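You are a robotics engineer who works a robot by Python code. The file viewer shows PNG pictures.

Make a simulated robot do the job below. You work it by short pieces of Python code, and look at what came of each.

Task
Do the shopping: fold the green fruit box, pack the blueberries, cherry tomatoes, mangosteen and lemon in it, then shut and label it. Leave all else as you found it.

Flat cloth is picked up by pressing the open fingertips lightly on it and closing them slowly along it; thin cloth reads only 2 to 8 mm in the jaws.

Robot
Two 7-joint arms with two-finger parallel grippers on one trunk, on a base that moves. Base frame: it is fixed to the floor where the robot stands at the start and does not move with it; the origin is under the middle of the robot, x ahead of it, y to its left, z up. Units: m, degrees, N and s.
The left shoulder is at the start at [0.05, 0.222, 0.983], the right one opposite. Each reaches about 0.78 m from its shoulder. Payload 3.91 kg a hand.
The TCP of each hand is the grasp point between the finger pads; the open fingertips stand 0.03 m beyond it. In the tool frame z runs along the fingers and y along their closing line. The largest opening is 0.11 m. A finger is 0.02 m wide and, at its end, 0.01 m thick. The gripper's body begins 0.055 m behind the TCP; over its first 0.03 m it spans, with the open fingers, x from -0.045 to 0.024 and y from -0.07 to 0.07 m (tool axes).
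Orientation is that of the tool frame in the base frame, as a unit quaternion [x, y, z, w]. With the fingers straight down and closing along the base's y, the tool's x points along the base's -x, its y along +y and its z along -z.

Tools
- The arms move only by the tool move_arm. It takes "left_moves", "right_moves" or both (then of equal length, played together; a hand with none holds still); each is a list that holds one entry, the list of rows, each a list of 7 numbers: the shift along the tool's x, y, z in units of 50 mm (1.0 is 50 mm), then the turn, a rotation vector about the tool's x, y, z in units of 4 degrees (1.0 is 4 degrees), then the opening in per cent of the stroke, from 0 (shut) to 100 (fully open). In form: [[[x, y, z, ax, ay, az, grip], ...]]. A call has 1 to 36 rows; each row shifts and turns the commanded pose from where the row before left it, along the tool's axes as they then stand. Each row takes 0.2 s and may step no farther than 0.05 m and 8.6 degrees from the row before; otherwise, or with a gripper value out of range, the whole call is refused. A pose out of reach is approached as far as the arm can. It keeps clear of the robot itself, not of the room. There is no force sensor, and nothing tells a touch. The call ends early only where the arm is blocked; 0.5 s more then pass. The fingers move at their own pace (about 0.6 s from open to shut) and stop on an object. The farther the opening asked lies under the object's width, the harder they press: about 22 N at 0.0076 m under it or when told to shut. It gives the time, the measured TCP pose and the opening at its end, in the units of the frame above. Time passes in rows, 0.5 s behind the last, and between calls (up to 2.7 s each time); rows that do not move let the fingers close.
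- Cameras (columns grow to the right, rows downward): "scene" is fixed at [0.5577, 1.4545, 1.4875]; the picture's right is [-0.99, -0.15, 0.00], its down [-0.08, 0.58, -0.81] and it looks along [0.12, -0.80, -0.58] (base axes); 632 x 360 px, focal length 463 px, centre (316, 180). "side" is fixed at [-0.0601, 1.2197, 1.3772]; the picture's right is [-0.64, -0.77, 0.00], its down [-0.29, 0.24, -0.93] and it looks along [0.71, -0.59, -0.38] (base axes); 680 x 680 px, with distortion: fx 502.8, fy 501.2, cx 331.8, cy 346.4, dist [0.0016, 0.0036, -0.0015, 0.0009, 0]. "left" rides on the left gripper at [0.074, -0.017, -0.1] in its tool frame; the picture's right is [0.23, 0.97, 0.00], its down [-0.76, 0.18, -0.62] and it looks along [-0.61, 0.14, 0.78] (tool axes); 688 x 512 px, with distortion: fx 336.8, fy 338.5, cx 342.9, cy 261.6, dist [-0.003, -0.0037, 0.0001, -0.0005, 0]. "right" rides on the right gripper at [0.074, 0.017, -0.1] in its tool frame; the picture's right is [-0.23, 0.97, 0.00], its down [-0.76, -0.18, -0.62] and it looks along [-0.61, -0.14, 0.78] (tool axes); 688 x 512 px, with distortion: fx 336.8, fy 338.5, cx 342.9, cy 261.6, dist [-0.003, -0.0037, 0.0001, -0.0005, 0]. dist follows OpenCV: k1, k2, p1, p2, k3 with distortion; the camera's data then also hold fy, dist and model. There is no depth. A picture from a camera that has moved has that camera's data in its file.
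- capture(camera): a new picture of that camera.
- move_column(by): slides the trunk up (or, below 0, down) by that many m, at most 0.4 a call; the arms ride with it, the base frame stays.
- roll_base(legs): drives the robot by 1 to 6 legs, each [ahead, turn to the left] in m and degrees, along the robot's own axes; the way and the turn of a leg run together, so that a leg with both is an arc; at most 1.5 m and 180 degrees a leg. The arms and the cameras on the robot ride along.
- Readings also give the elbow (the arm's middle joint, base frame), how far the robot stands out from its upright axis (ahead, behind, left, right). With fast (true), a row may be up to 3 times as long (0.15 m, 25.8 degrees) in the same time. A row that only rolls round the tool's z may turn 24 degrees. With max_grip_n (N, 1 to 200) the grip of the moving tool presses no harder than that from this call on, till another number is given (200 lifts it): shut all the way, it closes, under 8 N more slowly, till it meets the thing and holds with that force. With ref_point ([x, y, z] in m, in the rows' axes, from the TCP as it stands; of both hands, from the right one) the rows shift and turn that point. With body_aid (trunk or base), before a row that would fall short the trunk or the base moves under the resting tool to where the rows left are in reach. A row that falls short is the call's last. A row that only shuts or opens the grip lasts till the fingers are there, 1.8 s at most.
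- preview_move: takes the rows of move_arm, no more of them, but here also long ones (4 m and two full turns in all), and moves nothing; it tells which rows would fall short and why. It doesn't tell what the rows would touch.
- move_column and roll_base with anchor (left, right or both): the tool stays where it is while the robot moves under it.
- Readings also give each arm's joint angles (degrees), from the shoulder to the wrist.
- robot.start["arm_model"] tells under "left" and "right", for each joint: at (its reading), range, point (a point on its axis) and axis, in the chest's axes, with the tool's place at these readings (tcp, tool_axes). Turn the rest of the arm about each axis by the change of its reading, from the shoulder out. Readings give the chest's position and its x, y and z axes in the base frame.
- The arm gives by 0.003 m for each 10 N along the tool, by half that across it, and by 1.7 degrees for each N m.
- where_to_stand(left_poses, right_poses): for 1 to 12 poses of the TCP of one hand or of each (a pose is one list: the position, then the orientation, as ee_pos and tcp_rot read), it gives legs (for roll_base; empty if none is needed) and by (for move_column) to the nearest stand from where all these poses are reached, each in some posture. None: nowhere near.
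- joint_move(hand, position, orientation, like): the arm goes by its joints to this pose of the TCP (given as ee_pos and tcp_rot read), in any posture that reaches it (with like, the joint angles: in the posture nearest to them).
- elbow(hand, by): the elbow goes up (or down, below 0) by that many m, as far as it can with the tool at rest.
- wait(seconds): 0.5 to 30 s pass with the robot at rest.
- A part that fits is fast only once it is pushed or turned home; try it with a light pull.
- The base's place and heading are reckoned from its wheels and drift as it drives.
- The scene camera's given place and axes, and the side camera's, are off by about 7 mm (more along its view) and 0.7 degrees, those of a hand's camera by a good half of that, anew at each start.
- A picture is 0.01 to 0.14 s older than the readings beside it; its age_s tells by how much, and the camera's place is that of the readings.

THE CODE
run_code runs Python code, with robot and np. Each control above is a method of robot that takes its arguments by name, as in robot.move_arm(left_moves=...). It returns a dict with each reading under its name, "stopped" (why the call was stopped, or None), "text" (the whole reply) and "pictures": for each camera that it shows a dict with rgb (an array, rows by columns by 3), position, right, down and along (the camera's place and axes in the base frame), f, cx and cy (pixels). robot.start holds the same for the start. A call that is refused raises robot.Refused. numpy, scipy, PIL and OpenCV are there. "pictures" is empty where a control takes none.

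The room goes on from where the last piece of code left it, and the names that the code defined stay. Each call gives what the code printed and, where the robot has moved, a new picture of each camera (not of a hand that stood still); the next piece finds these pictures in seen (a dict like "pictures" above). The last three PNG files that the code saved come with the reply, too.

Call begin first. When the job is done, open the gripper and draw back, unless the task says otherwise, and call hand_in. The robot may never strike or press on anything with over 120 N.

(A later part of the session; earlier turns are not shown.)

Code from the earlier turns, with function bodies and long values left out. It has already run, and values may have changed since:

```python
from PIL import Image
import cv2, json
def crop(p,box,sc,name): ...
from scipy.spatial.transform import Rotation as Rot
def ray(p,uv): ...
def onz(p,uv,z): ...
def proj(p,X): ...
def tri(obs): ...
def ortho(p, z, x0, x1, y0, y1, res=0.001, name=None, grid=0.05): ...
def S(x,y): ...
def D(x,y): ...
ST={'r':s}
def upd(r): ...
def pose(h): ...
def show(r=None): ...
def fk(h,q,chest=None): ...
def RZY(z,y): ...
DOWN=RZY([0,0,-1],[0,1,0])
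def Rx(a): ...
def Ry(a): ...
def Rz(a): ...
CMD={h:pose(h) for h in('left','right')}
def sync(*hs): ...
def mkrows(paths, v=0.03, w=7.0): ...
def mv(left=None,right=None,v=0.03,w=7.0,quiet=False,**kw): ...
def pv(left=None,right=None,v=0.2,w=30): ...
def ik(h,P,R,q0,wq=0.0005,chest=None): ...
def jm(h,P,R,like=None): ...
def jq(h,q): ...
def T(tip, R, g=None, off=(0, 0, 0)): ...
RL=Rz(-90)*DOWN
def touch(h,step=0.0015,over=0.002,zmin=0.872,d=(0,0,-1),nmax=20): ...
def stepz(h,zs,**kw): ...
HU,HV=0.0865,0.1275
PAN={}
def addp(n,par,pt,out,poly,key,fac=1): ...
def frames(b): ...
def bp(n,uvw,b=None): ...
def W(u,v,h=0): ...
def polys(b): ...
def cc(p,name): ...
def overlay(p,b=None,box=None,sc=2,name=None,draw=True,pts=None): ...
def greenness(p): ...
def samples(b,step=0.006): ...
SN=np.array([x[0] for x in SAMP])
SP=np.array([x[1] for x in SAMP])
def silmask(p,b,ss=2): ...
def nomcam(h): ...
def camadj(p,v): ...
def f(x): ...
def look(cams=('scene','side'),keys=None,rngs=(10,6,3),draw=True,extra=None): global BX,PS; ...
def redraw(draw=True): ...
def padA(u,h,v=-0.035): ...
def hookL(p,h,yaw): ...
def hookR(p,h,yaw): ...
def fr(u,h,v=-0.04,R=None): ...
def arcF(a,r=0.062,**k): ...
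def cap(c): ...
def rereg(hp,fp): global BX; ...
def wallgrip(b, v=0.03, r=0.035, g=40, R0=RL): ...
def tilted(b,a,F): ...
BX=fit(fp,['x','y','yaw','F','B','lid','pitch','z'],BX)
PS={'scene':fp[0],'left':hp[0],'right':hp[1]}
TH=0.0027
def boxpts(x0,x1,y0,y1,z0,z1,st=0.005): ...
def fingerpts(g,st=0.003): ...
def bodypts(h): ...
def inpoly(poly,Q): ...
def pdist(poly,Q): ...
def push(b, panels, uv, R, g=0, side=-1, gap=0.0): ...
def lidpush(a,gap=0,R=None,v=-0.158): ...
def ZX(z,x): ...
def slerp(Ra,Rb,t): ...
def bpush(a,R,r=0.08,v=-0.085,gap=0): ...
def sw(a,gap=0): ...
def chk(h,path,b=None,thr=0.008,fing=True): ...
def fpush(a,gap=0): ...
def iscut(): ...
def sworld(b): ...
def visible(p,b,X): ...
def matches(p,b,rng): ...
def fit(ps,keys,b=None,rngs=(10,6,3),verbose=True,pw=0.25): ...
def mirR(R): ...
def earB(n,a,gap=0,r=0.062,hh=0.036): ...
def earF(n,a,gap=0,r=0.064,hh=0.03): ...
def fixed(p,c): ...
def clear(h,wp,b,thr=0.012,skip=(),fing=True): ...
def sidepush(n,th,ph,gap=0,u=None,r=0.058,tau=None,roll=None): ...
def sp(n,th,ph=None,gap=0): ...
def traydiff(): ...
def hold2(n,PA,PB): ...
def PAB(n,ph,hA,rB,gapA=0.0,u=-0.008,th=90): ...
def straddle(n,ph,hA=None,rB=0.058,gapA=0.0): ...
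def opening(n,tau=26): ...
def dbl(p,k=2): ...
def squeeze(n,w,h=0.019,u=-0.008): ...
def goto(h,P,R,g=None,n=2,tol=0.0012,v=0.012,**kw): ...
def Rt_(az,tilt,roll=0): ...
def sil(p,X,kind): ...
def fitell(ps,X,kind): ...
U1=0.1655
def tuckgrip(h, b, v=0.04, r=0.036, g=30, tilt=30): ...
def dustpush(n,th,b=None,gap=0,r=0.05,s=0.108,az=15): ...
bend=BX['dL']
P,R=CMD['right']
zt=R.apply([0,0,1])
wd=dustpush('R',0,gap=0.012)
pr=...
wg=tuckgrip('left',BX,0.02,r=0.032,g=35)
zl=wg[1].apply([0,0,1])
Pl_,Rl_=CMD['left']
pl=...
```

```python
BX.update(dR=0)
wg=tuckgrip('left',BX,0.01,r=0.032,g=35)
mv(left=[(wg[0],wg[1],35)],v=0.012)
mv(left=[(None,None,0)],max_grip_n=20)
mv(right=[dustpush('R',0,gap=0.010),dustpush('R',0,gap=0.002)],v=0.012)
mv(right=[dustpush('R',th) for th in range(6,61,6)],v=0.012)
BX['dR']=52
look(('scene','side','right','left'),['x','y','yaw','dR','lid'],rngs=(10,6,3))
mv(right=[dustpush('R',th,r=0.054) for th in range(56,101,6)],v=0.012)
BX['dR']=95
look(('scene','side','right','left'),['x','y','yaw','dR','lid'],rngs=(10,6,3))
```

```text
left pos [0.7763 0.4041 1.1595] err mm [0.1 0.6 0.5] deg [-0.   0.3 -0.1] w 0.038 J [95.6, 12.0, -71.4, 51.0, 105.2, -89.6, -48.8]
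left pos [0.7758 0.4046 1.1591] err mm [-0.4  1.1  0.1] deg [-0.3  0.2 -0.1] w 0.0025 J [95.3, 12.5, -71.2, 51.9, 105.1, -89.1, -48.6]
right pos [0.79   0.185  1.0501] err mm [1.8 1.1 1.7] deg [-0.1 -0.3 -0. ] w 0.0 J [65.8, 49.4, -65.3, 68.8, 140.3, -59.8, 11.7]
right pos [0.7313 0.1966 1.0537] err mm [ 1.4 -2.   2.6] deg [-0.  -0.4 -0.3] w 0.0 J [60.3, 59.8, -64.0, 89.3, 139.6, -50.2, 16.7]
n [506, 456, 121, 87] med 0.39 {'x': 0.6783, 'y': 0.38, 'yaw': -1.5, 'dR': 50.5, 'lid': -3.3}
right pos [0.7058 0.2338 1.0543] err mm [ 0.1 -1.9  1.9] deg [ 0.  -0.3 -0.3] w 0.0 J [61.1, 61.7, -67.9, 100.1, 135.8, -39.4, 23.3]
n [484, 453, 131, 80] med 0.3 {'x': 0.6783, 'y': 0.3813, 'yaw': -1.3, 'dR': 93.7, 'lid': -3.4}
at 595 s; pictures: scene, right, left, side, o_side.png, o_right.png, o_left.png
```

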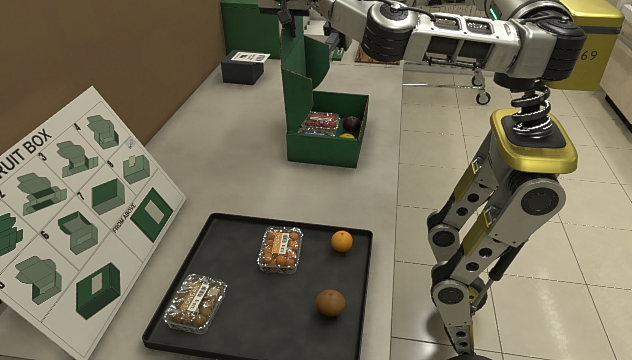

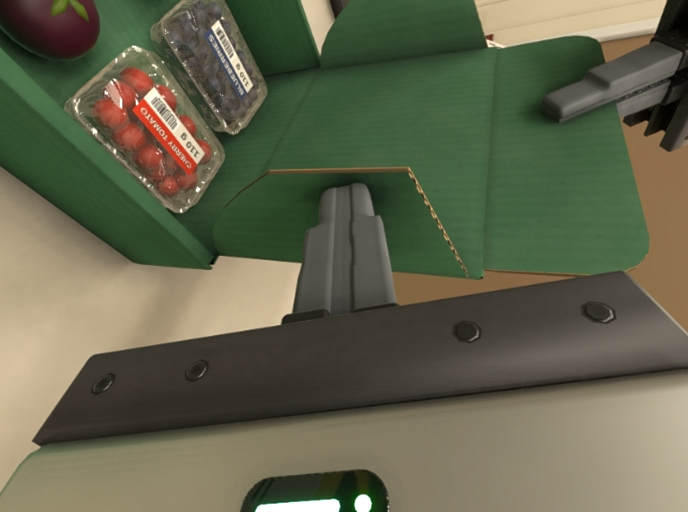

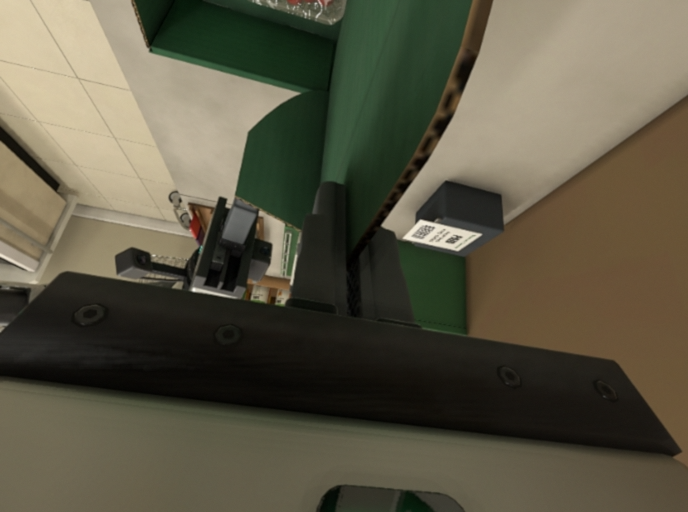

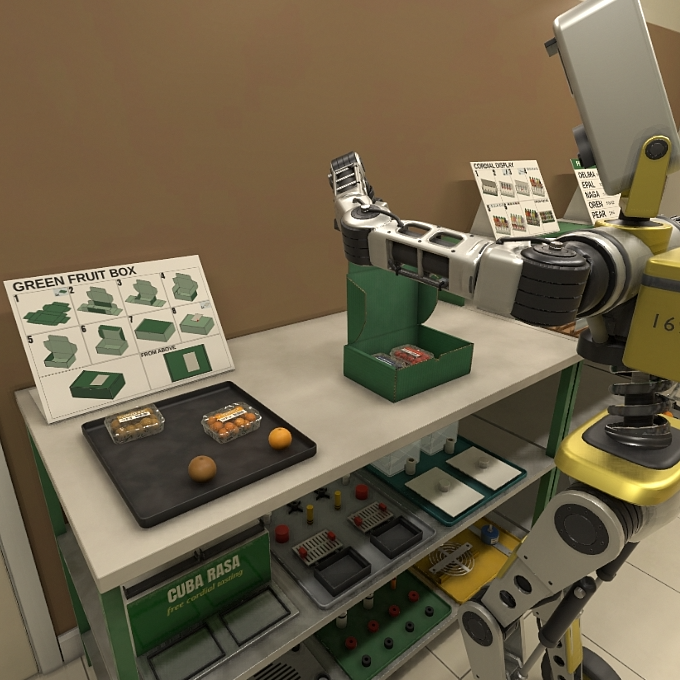

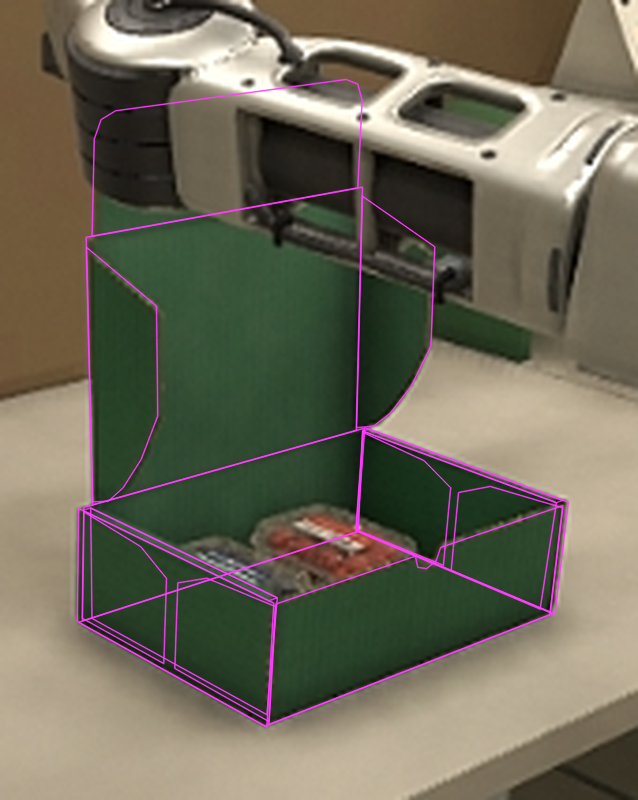

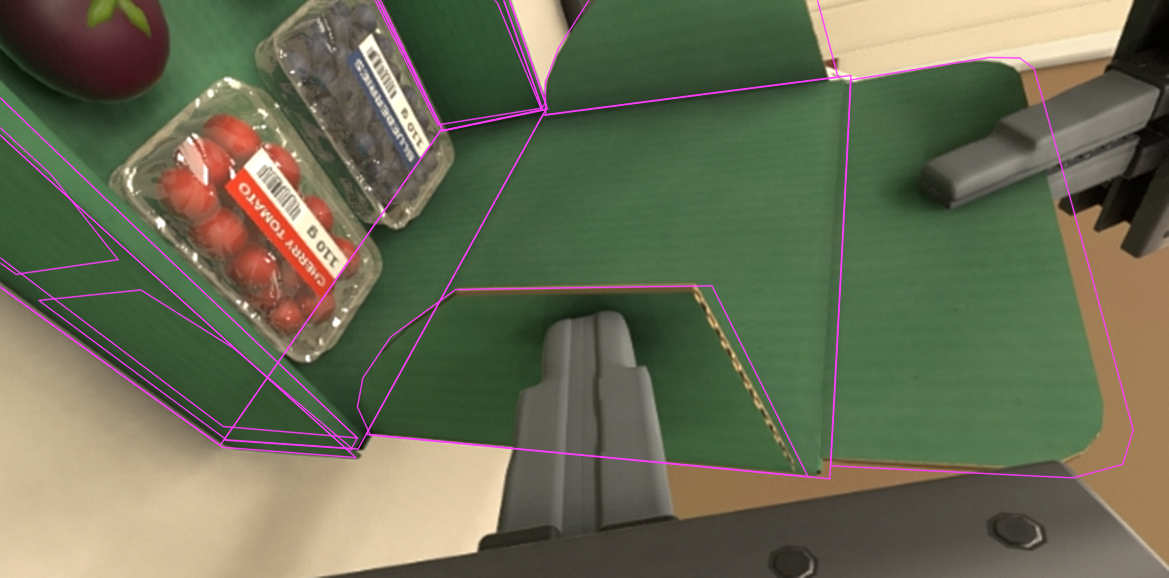

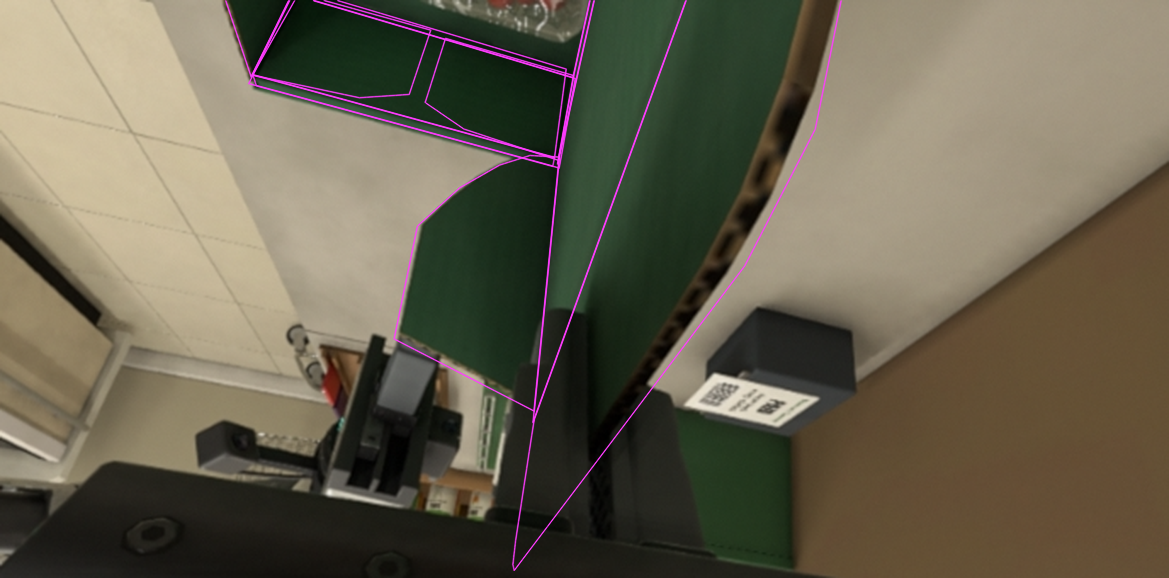

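```python
mv(right=[dustpush('R',th,r=0.054) for th in (104,110,116,122,128,134,139)],v=0.012)
BX['dR']=135
look(('left','right'),['dR'],rngs=(10,6,3),draw=True); bend=BX['dR']
mv(right=[dustpush('R',th,r=0.054) for th in (120,108,96,84,72)]+[dustpush('R',70,r=0.054,gap=0.006)],v=0.012)
BX['dR']=bend-52
look(('scene','side','left','right'),['x','y','yaw','dR','dL','lid','tuck'],rngs=(8,6,3))
# measure the tuck and lid dimensions in the lid's plane
def inpanel(p,uv,nm,b=None,w=0.0):
    M=frames(b or BX)[nm];o,d=ray(p,uv);n=M[:3,2];t=((M[:3,3]+n*w)-o)@n/(d@n);return ((o+d*t)-M[:3,3])@M[:3,:3]
def panelview(p,nm,u0,u1,v0,v1,res=0.0003,name=None,b=None,w=0.0,grid=0.01):
    M=frames(b or BX)[nm];us=np.arange(u1,u0,-res);vs=np.arange(v1,v0,-res);UU,VV=np.meshgrid(us,vs,indexing='ij')
    X=np.stack([UU.ravel(),VV.ravel(),np.full(UU.size,w)],1)@M[:3,:3].T+M[:3,3]
    uv=proj(p,X).reshape(len(us),len(vs),2).astype(np.float32);im=np.ascontiguousarray(cv2.remap(p['rgb'].astype(np.uint8),uv[...,0],uv[...,1],cv2.INTER_CUBIC))
    for u in np.arange(np.ceil(u0/grid)*grid,u1,grid):
        r_=int(round((u1-u)/res));cv2.putText(im,'%.2f'%u,(2,r_+4),0,0.4,(255,255,0),1)
        for v in np.arange(np.ceil(v0/grid)*grid,v1,grid): cv2.circle(im,(int(round((v1-v)/res)),r_),1,(255,0,0),-1)
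    for v in np.arange(np.ceil(v0/grid/2)*grid*2,v1,grid*2): cv2.putText(im,'%.2f'%v,(int(round((v1-v)/res))-15,14),0,0.4,(255,255,0),1)
    if name: Image.fromarray(im).save(name)
    return im
panelview(PS['right'],'lid',0.14,0.42,-0.14,0.14,name='a.png');
```

```text
right pos [0.7189 0.268  1.0535] err mm [ 0.2 -2.   1.7] deg [-0.1 -0.3 -0.5] w 0.0 J [63.7, 55.9, -70.2, 98.3, 130.9, -36.7, 28.4]
n [68, 83] med 0.72 {'dR': 137.8}
right pos [0.7157 0.2029 1.0542] err mm [0.9 1.1 2.2] deg [ 0.  -0.3 -0.3] w 0.0 J [58.3, 62.7, -63.5, 95.4, 138.3, -45.5, 19.2]
n [463, 444, 84, 153] med 0.46 {'x': 0.6788, 'y': 0.3788, 'yaw': -0.4, 'dR': 87.2, 'dL': 87.2, 'lid': -3.8, 'tuck': -2.6}
at 599 s; pictures: scene, right, side, o_left.png, o_right.png, a.png
```

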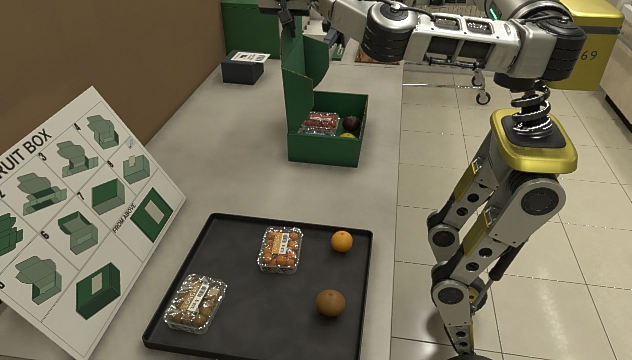

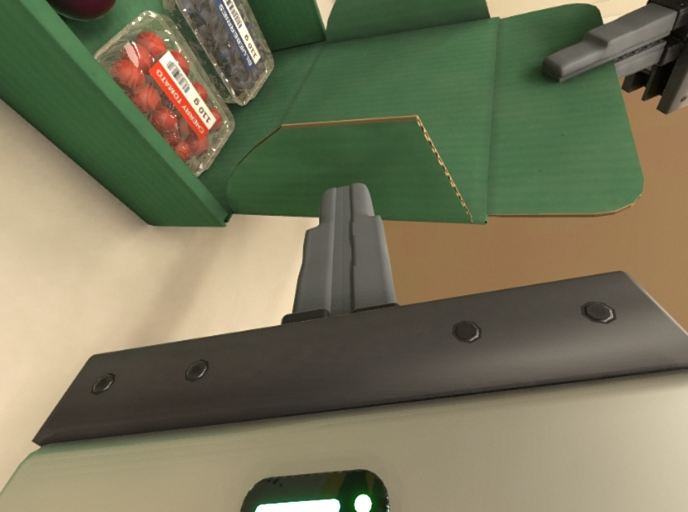

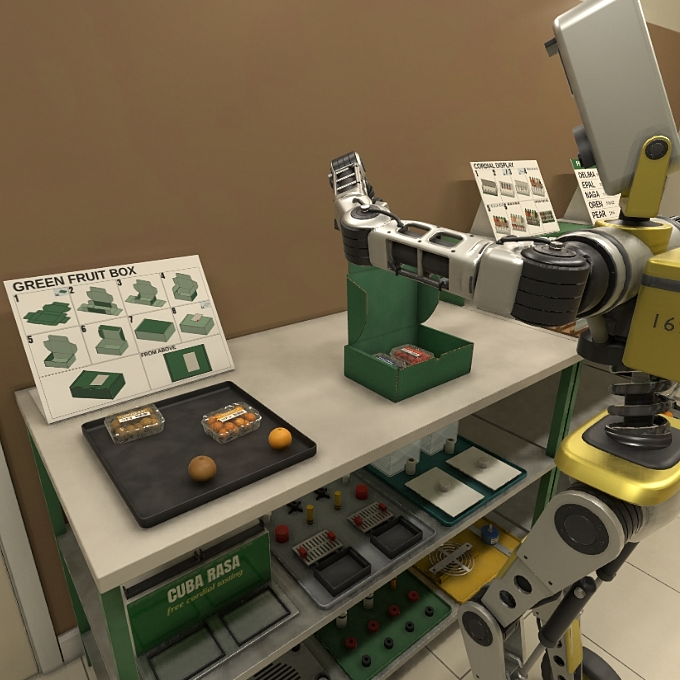

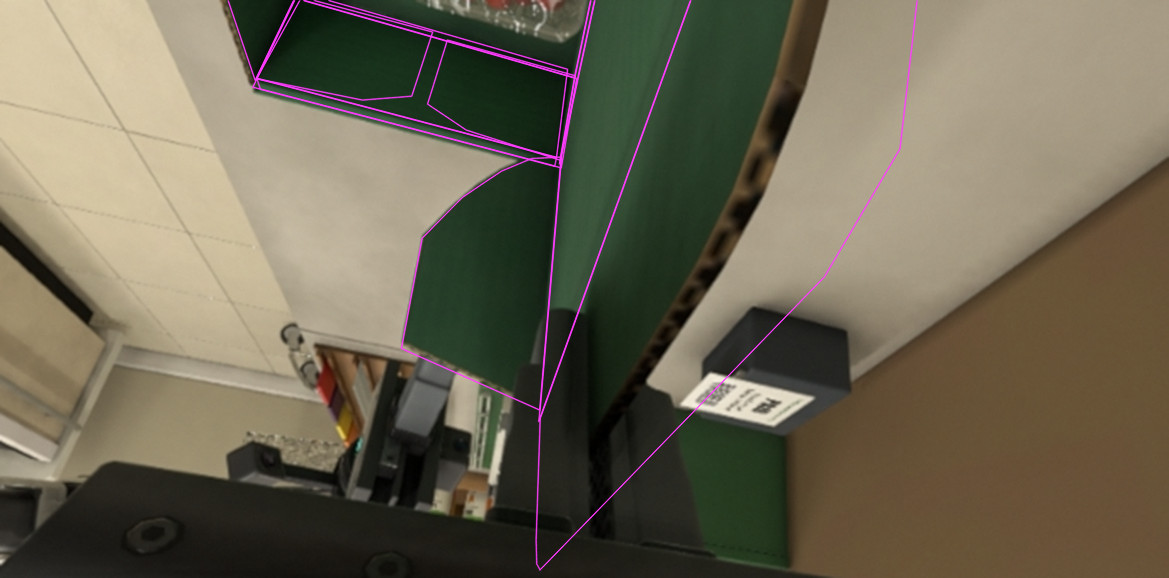

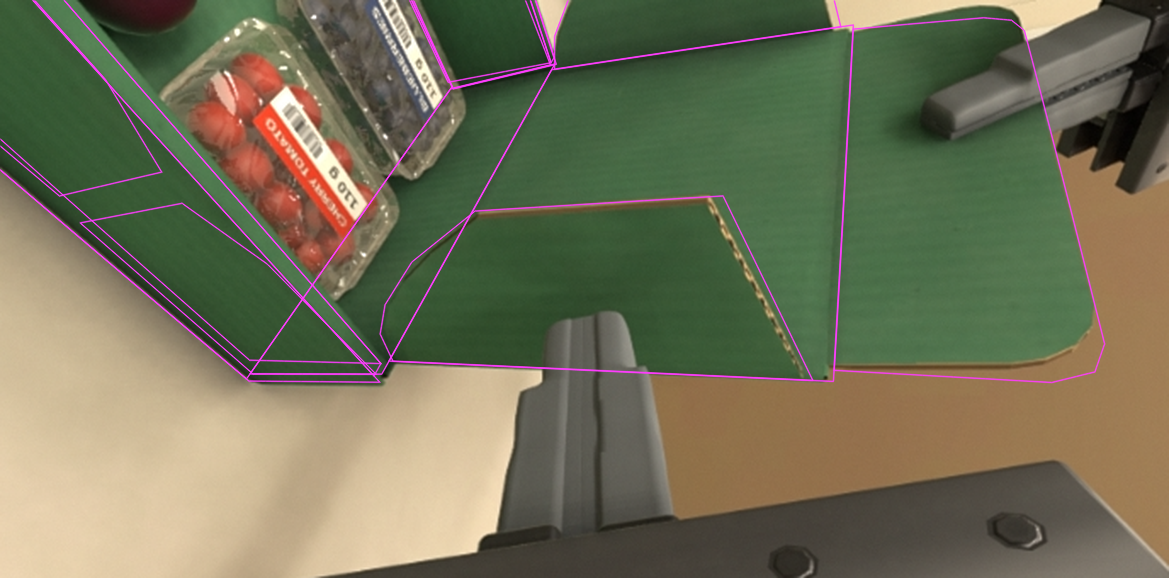

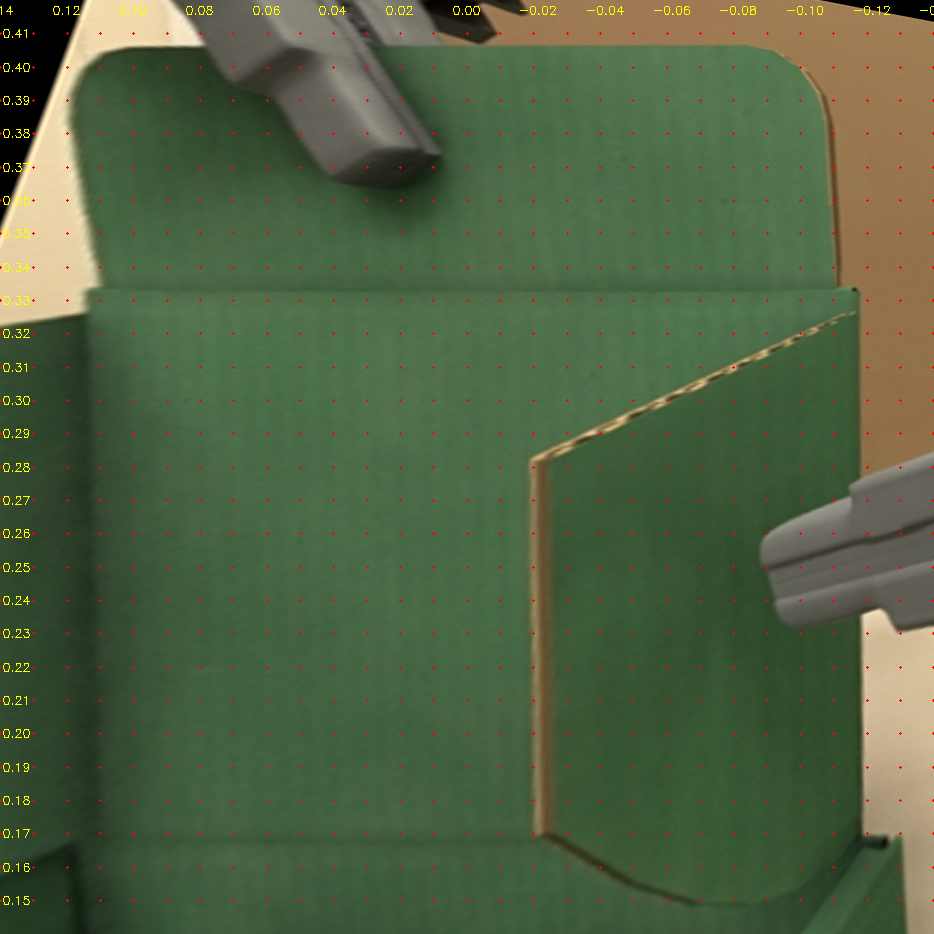

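```python
BX.update(tuck=3.0,lid=-3.6)
P0_,R0_=CMD['left']; Hh=bp('lid',(0.3335,0,-0.0003)); ay=Rz(BX['yaw']).apply([0,1,0])
def tk(a,g=0):
    Q=Rot.from_rotvec(-ay*np.radians(a)); return (Hh+Q.apply(P0_-Hh),Q*R0_,g)
print(Hh,P0_)
Pr_,Rr_=CMD['right']
mv(right=[(Pr_+[0,-0.05,0.02],Rr_,0)])
pv(left=[tk(a) for a in range(10,101,10)]+[tk(104)])
mv(left=[tk(a) for a in range(4,61,4)],v=0.012,w=5)
BX['tuck']=63
look(('scene','side','right'),['x','y','yaw','lid','tuck'],rngs=(8,6,3))
```

```text
[0.7761 0.3782 1.0988] [0.7762 0.4035 1.159 ]
right pos [0.7161 0.1511 1.0747] err mm [ 1.3 -0.7  2.7] deg [ 0.  -0.3 -0.3] w 0.0 J [59.3, 67.1, -61.4, 91.1, 143.4, -53.5, 15.3]
every row is in reach
left pos [0.7228 0.4032 1.1294] err mm [-1.4 -0.7  0.5] deg [ 0.2  0.5 -0.1] w 0.0024 J [83.0, 38.3, -79.6, 116.7, 38.3, -53.0, -16.7]
n [498, 398, 150] med 0.26 {'x': 0.6906, 'y': 0.3783, 'yaw': 0.7, 'lid': 0.3, 'tuck': 63.8}
at 604 s; pictures: scene, right, left, side, o_scene.png, o_side.png, o_right.png
```

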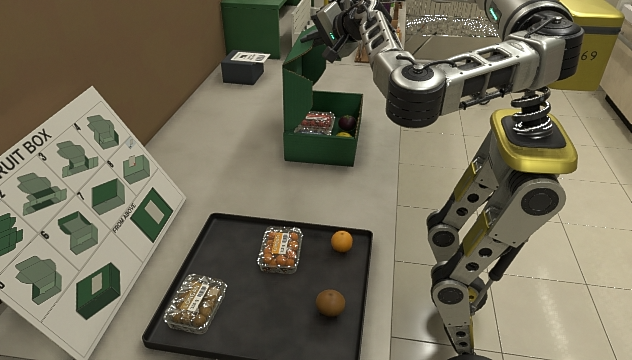

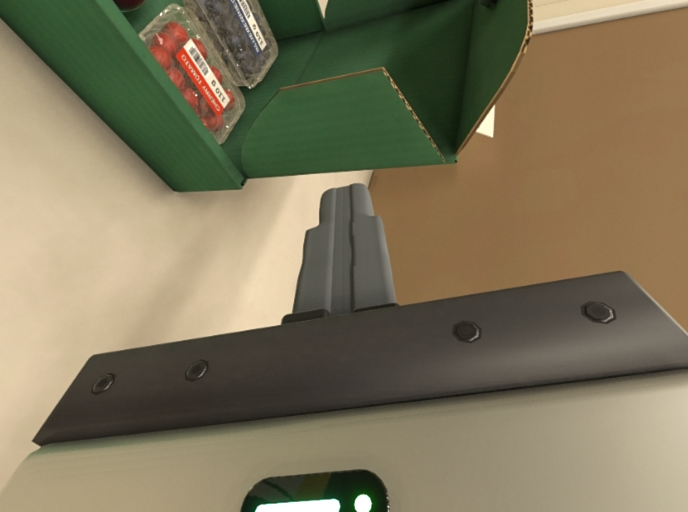

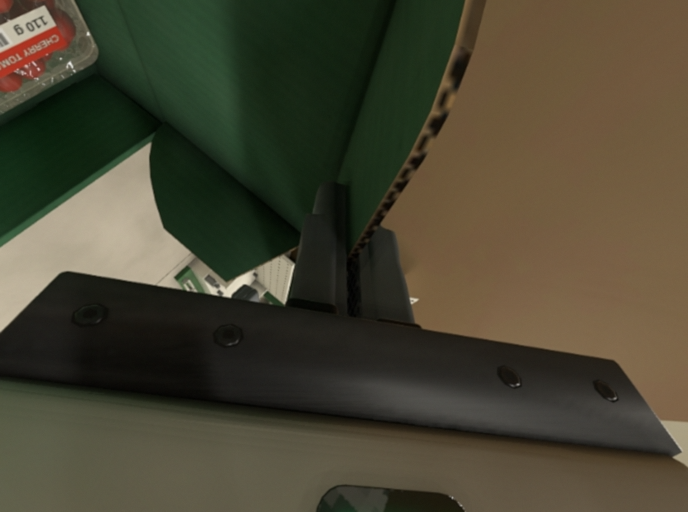

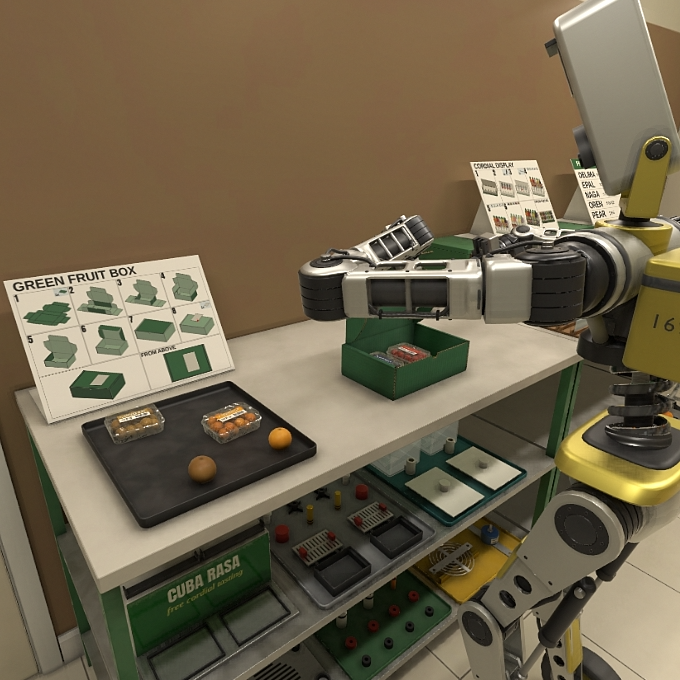

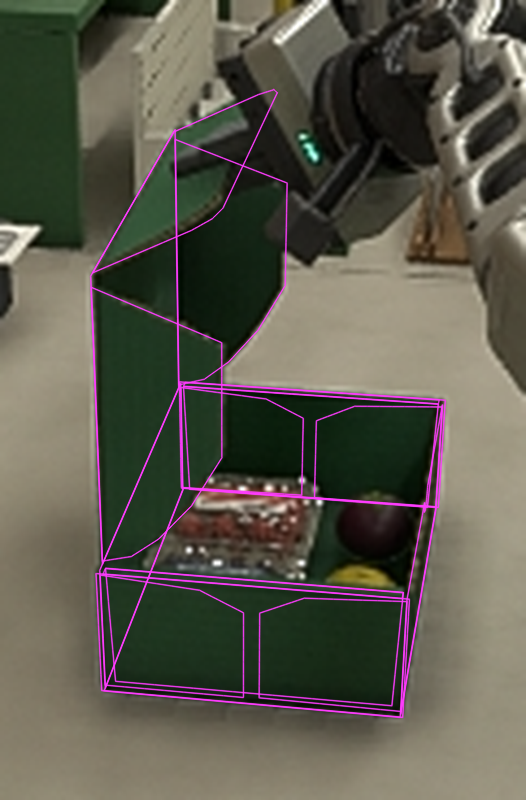

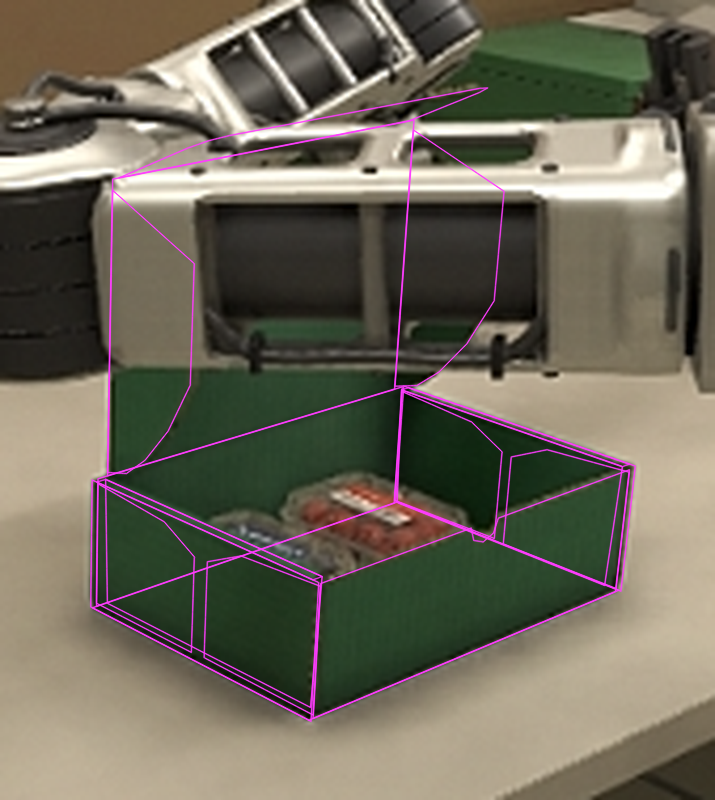

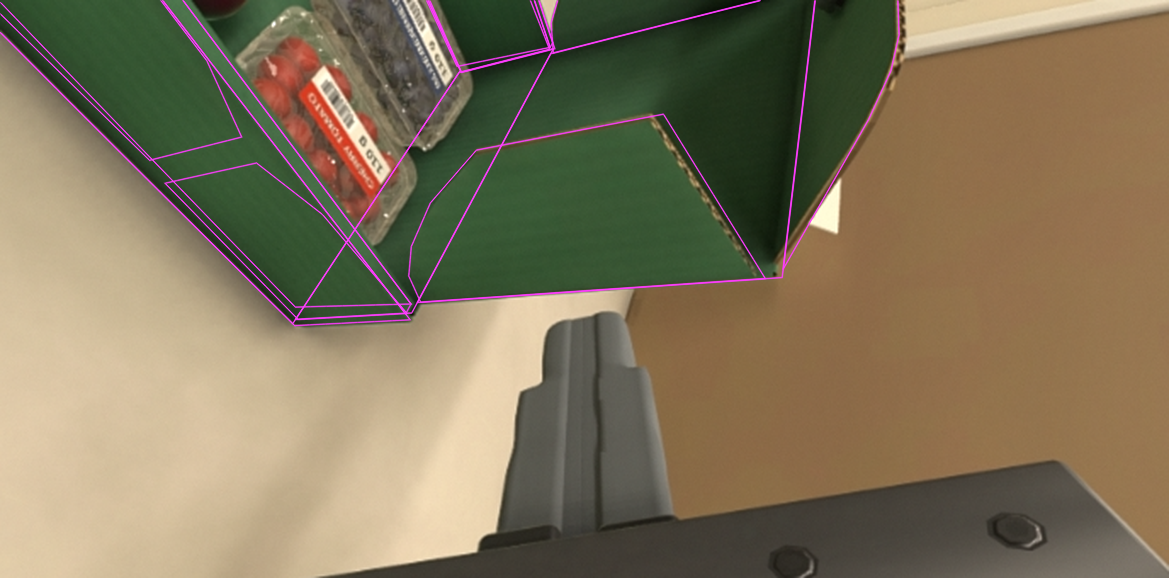

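```python
mv(left=[tk(a) for a in range(64,105,4)],v=0.012,w=5)
BX['tuck']=104
look(('scene','side','right'),['x','y','yaw','lid','tuck'],rngs=(10,6,3))
```

```text
left pos [0.717  0.4038 1.0847] err mm [-0.9 -0.1  0.5] deg [ 0.4  0.5 -0.1] w 0.0024 J [50.0, 36.8, -74.9, 113.4, -48.7, -39.4, 4.3]
n [430, 194, 206] med 0.26 {'x': 0.6993, 'y': 0.377, 'yaw': 0.1, 'lid': 2.9, 'tuck': 103.9}
at 606 s; pictures: scene, left, side, o_scene.png, o_side.png, o_right.png
```

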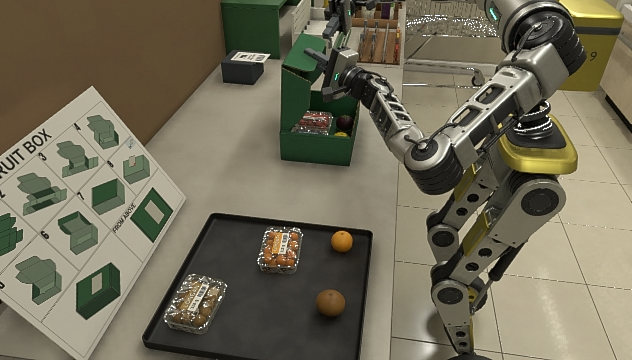

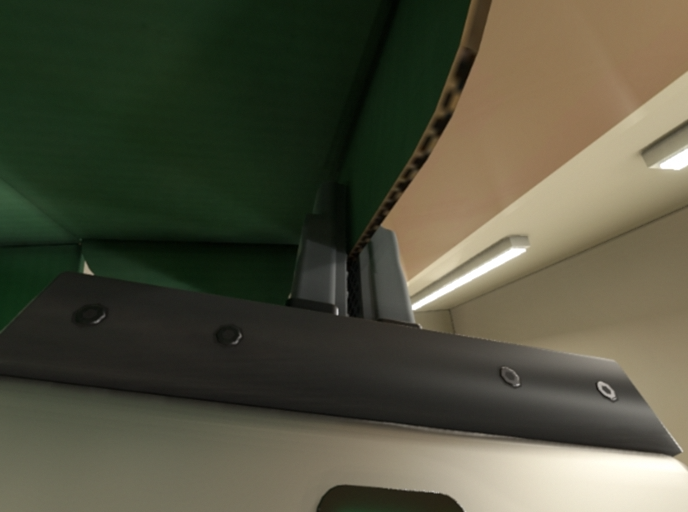

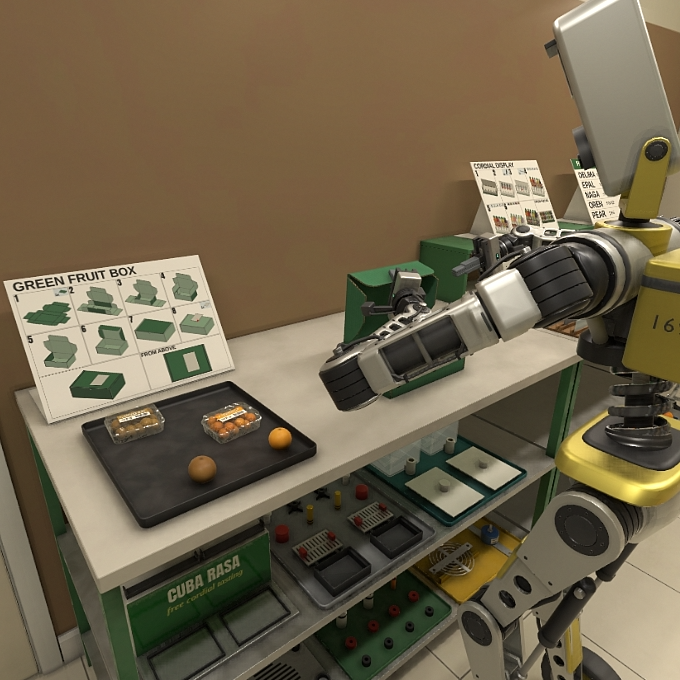

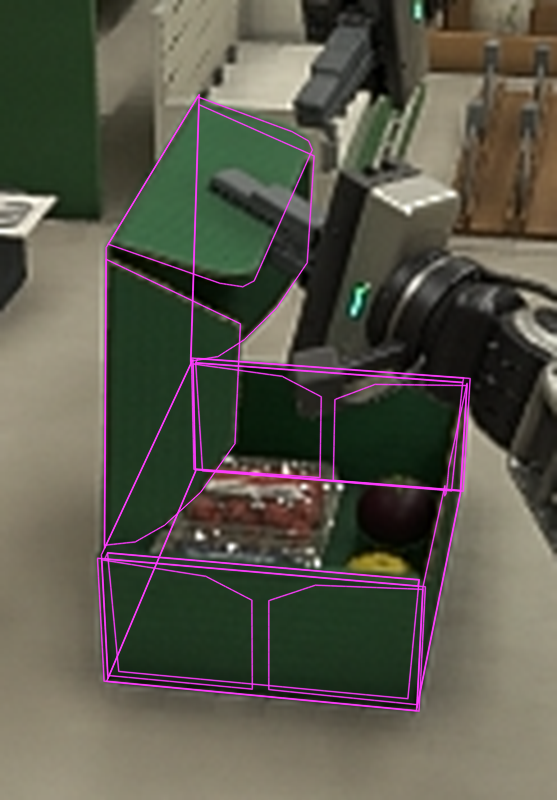

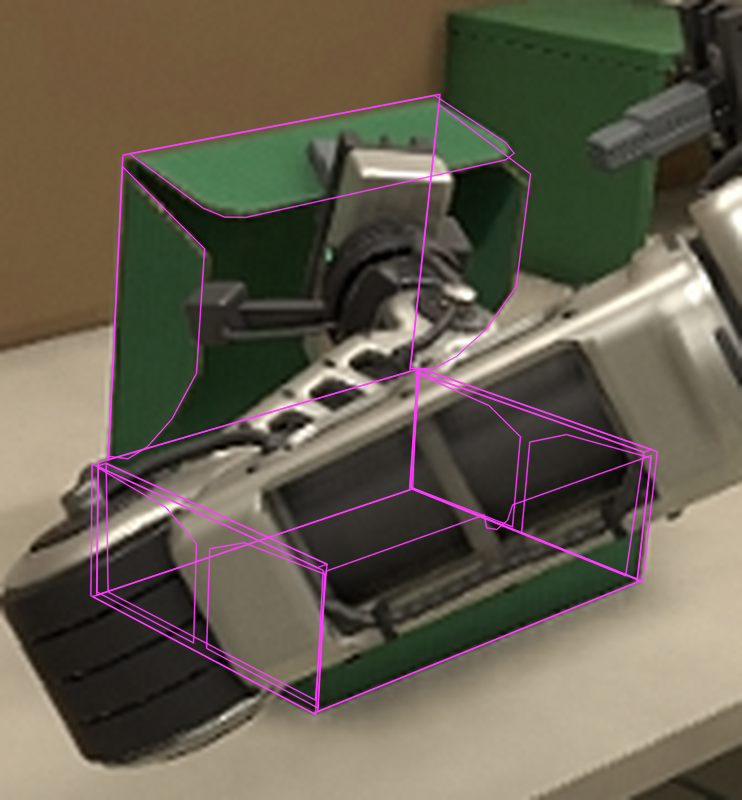

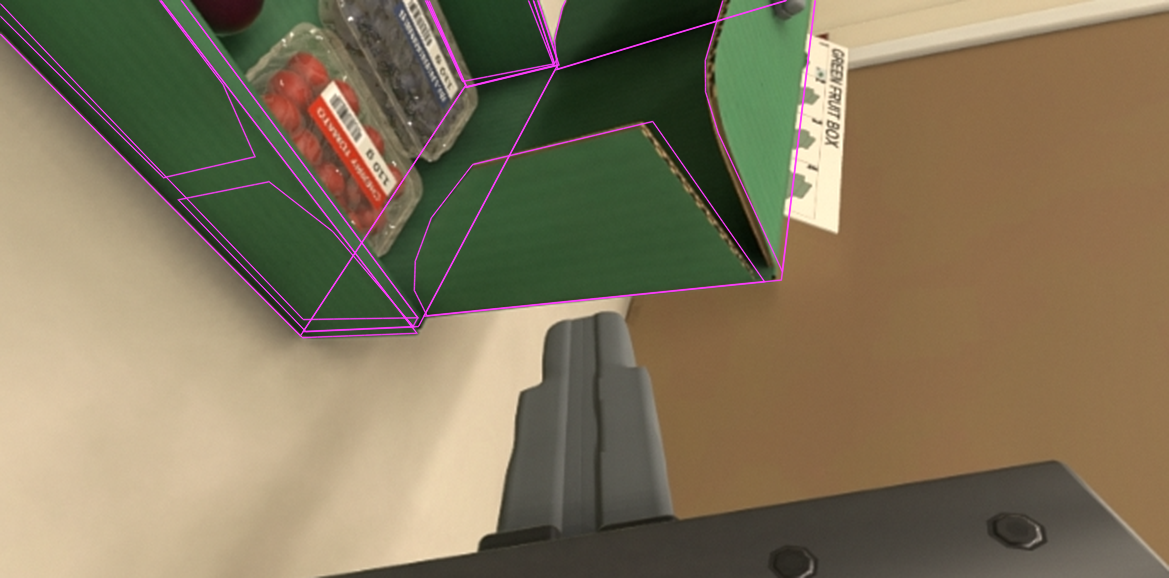

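```python
mv(left=[tk(a) for a in range(100,59,-5)],v=0.012,w=6)
P,R,_=tk(60); zl=R.apply([0,0,1])
mv(left=[(P,R,12),(P,R,25),(P,R,35),(P,R,35)])
mv(left=[(P-zl*0.07,R,35)],v=0.015)
BX['tuck']=60
look(('scene','side','right'),['x','y','yaw','lid','tuck','dL','dR'],rngs=(10,6,3))
```

```text
left pos [0.7238 0.4033 1.129 ] err mm [-0.4 -0.6  0.1] deg [ 0.  -0.  -0.6] w 0.0023 J [81.9, 38.3, -78.7, 116.6, 38.0, -52.4, -17.7]
left pos [0.7237 0.4033 1.1286] err mm [-0.5 -0.6 -0.3] deg [-0.4  0.2 -0.3] w 0.0383 J [82.1, 38.4, -79.4, 116.7, 37.3, -52.1, -16.4]
left pos [0.6723 0.4388 1.1587] err mm [ 0.8 -0.4  0.2] deg [-0.4  0.2 -0.3] w 0.0383 J [84.9, 48.2, -75.9, 129.7, 43.2, -56.6, -15.4]
n [517, 378, 162] med 0.26 {'x': 0.6991, 'y': 0.3781, 'yaw': -0.0, 'lid': 0.1, 'tuck': 61.8, 'dL': 89.4, 'dR': 87.4}
at 612 s; pictures: scene, left, side, o_scene.png, o_side.png, o_right.png
```

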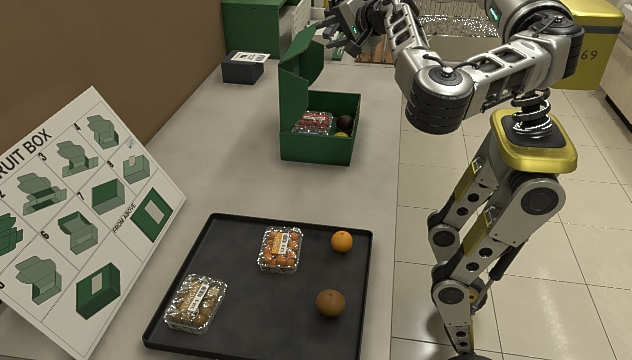

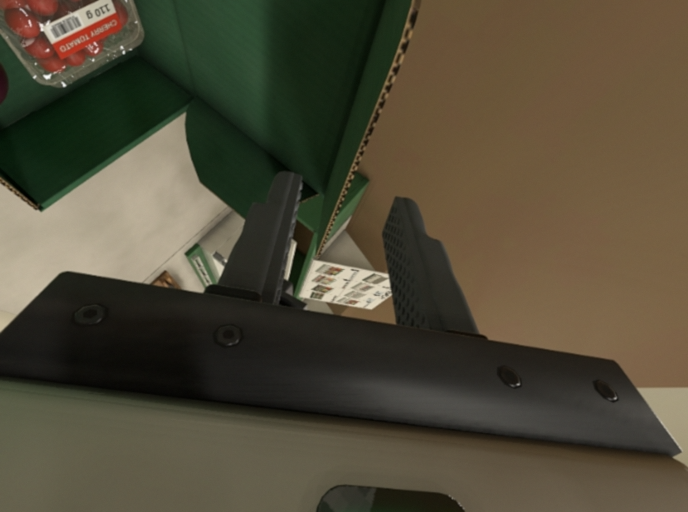

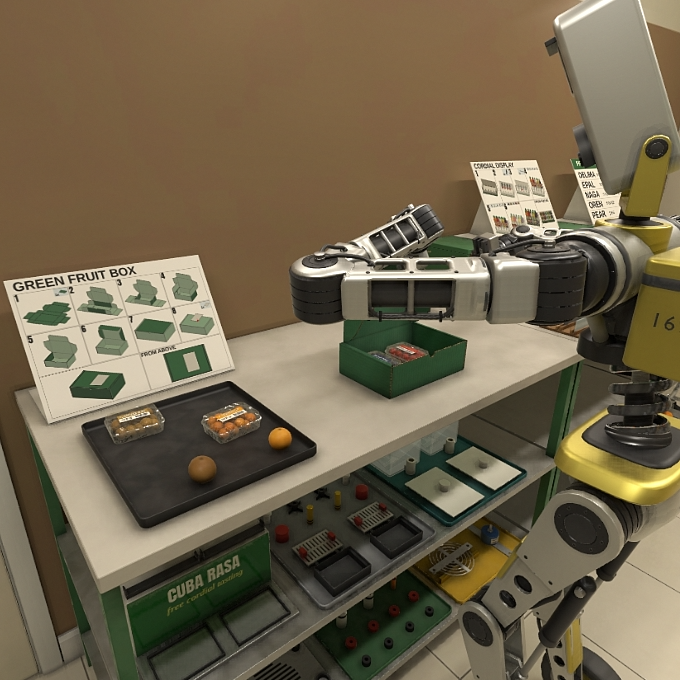

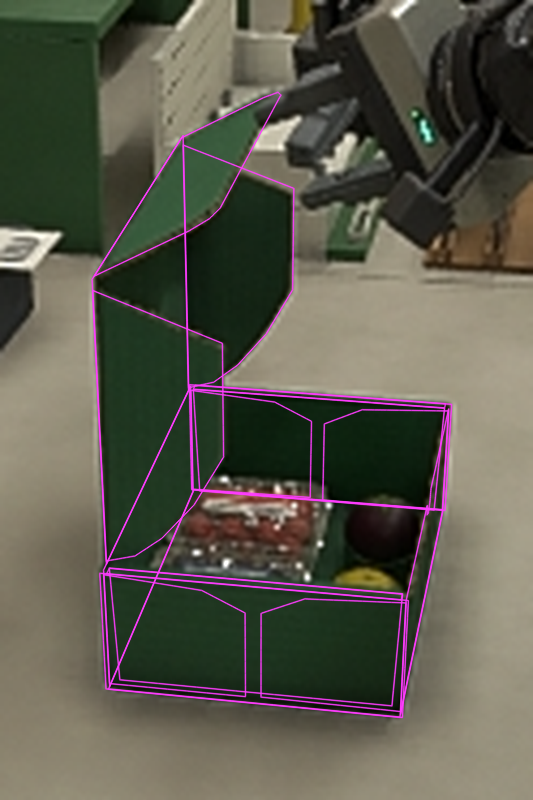

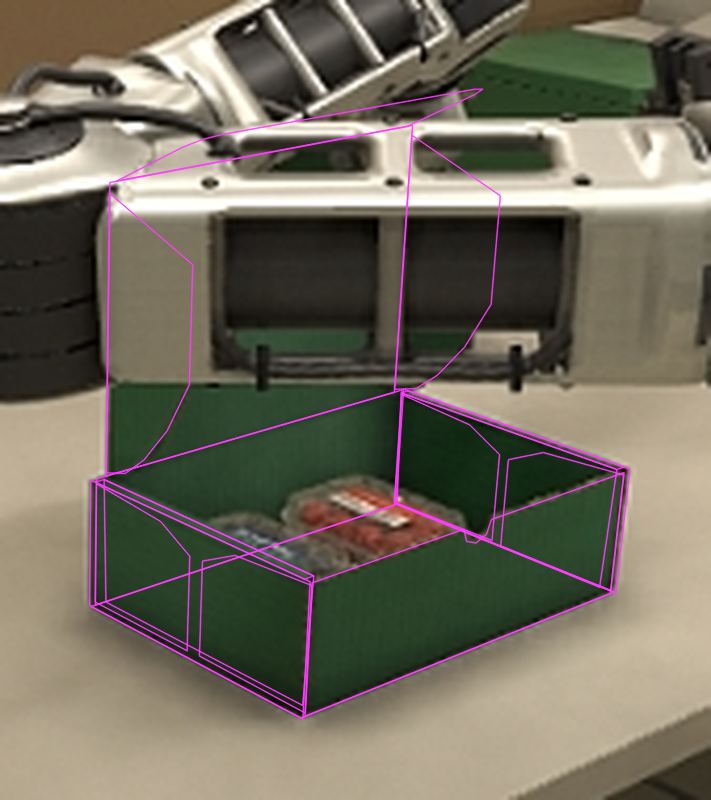

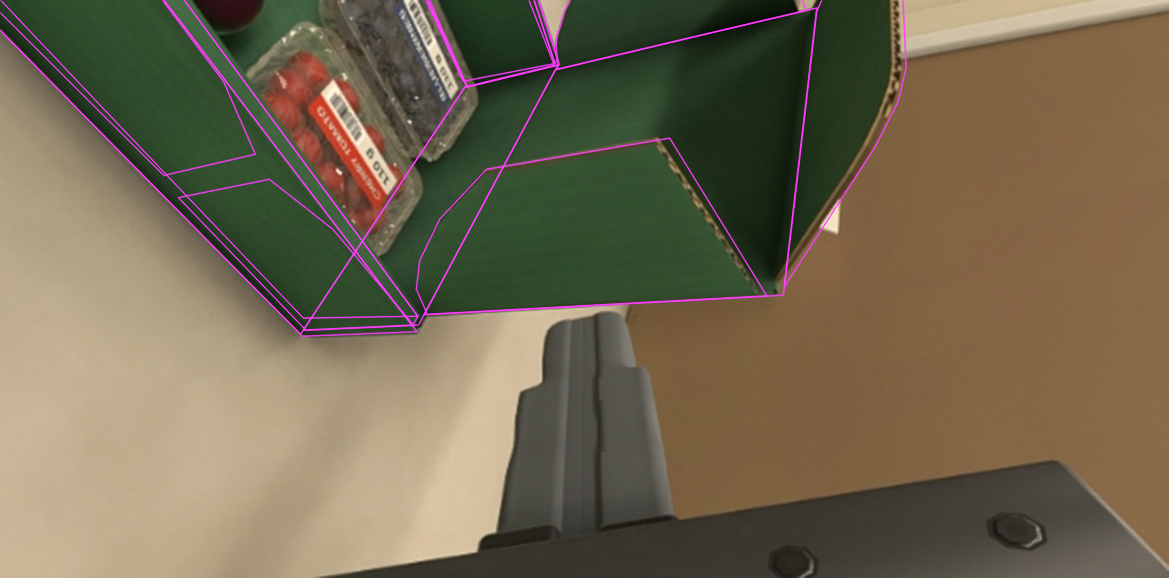

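```python
U2=0.3335
def fixu(X,nm):
    X=X.copy()
    if nm=='lid': X[:,0]=U1+(X[:,0]-U1)*(U2-U1)/0.170
    elif nm=='tuck': X[:,0]=U2+(X[:,0]-0.3355)*0.070/0.073
    else: X[:,0]=np.where(X[:,0]>0.26,X[:,0]-0.003*np.clip((X[:,0]-0.26)/0.04,0,1),X[:,0])
    return X
if abs(PAN['tuck']['pt'][0]-0.3355)<1e-6:
    for nm in('lid','tuck','dL','dR'):
        PAN[nm]['poly']=fixu(PAN[nm]['poly'],nm); SP[SN==nm]=fixu(SP[SN==nm],nm)
    PAN['tuck']['pt']=np.array([U2,0,0])
BX['tuck']=62;BX['lid']=0
def hold3(PA,PB,lat=0):
    c=PA-PB;w=np.linalg.norm(c);c=c/w;ex=Rz(BX['yaw']).apply([0,1,0])
    R=Rot.from_matrix(np.stack([ex,c,np.cross(ex,c)],1))
    return T((PA+PB)/2,R*Ry(lat),min(100,w/0.11*100))
def lidA(lam,a=0.03,v=0.0,beta=0,g=95,lat=0,gap=0):
    PA=bp('lid',(U2-a,v,-TH/2-gap),dict(BX,lid=lam));c=Rz(BX['yaw']).apply([np.cos(np.radians(beta)),0,np.sin(np.radians(beta))])
    return hold3(PA,PA-c*0.11*g/100,lat)
def strad(lam,tau,a=0.035,r=0.042,v=-0.075,gapB=0,gapA=0):
    b=dict(BX,lid=lam,tuck=tau)
    return hold3(bp('lid',(U2-a,v,-TH/2-gapA),b),bp('tuck',(U2+r,v,-TH/2-gapB),b))
def backstop(gap=0.0,v=-0.068,h=0.055):
    return T(W(HU+TH/2+0.0098+gap,v,h),Rz(BX['yaw'])*mirR(Rx(-70)*DOWN),0)
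print((lidA(0)[1]*RL.inv()).magnitude(), lidA(0,lat=25)[1].apply([0,0,1]), lidA(0,lat=-25)[1].apply([0,0,1]))
r=ST['r']; c0=np.array(r['chest position']);C0=np.array(r['chest axes']).T; ch=(c0+[0,0,-0.06],C0)
q=r['right_joint angles']
for w in [backstop(0.015),backstop()]:
    q,e,a=ik('right',w[0],w[1],q,chest=ch); print('R',np.round(w[0],3),np.round(q),round(e*1000,1),round(a,1),np.round(fk('right',q,ch)[2][3],3),clear('right',w,BX),clear('right',w,dict(BX,lid=60)))
q=[96,12,-71,51,105,-89,-48]
for lam,lat,v in [(0,-25,0.0),(15,-20,-0.01),(30,-10,-0.03),(42,0,-0.06)]:
    w=lidA(lam,v=v,lat=lat); q,e,a=ik('left',w[0],w[1],q,chest=ch); print('L',lam,np.round(w[0],3),np.round(q),round(e*1000,1),round(a,1),clear('left',w,dict(BX,lid=lam),0.015))
for lam,tau in [(45,62),(47,80),(50,95),(54,106),(62,106),(67,106),(72,106)]:
    b=dict(BX,lid=lam,tuck=tau); w=strad(lam,tau); q,e,a=ik('left',w[0],w[1],q,chest=ch); tip=bp('tuck',(U2+0.07,0,0),b)-W(0,0,0)
    print('S',lam,tau,np.round(w[0],3),np.round(w[1].apply([0,0,1]),2),round(w[2]),np.round(q),round(e*1000,1),'tip',np.round(tip,4),clear('left',w,b,0.012))
```

```text
0.0005743229942301389 [ 0.0002  0.4226 -0.9063] [-0.0002 -0.4226 -0.9063]
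R [0.812 0.282 0.917] [ 67.  23. -68.  36. 140. -75.  -5.] 0.0 0.0 [0.532 0.061 1.039] ['body-lid 6', 'body-dR 4'] []
R [0.797 0.282 0.917] [ 65.  28. -68.  46. 140. -71.  -2.] 0.0 0.0 [0.52  0.038 1.033] ['body-lid 6', 'body-dR 3', 'finger-B 0', 'finger-lid 0', 'finger-eBR 1', 'finger-dR 1', 'finger-sR 0', 'finger-iR 4'] ['finger-B 0', 'finger-lid 0', 'finger-eBR 1', 'finger-dR 3', 'finger-sR 0', 'finger-iR 4']
L 0 [0.735 0.391 1.096] [ 96.  15. -73.  66. 104. -89. -38.] 0.0 0.0 ['body-tuck 2', 'finger-lid 0', 'finger-tuck 0']
L 15 [0.699 0.378 1.093] [ 97.  16. -75.  75. 103. -91. -29.] 0.0 0.0 ['finger-lid 0', 'finger-tuck 8']
L 30 [0.665 0.353 1.081] [100.  10. -79.  78. 101. -95. -21.] 0.0 0.0 ['finger-lid 0']
L 42 [0.642 0.318 1.065] [102.   0. -84.  74. 100. -99. -16.] 0.0 0.0 ['finger-lid 0', 'finger-tuck 15']
S 45 62 [0.665 0.303 1.062] [-0.19  0.   -0.98] 61 [ 100.   -9.  -83.   51.  104. -106.  -28.] 0.0 tip [-0.0992  0.0001  0.1773] ['finger-lid 0', 'finger-tuck 0']
S 47 80 [0.658 0.303 1.052] [ 0.02 -0.   -1.  ] 55 [101.  -3. -84.  69.  97. -98. -19.] 0.0 tip [-0.0923  0.0001  0.1514] ['finger-lid 0', 'finger-tuck 0']
S 50 95 [0.651 0.303 1.041] [ 0.22 -0.   -0.97] 49 [101.  -0. -87.  82.  88. -92.  -9.] 0.0 tip [-0.0823  0.      0.1296] ['finger-lid 0', 'finger-tuck 0']
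S 54 106 [0.644 0.303 1.028] [ 0.4  -0.   -0.92] 44 [102.   1. -91.  92.  78. -89.  -0.] 0.0 tip [-0.0734  0.      0.112 ] ['finger-lid 0', 'finger-tuck 0']
S 62 106 [0.632 0.303 1.008] [ 0.52 -0.   -0.85] 44 [101.   1. -95. 100.  69. -88.   9.] 0.0 tip [-0.0764  0.      0.0894] ['finger-lid 0', 'finger-tuck 0']
S 67 106 [0.626 0.303 0.994] [ 0.6 -0.  -0.8] 44 [101.   0. -98. 104.  63. -88.  15.] 0.0 tip [-0.0767  0.      0.0752] ['finger-lid 0', 'finger-tuck 0']
S 72 106 [0.621 0.303 0.98 ] [ 0.66 -0.   -0.75] 44 [ 100.   -1. -101.  107.   57.  -89.   20.] 0.0 tip [-0.0757  0.      0.061 ] ['finger-F 8', 'finger-lid 0', 'finger-tuck 0']
at 612 s; pictures: none, as the robot has not moved
```

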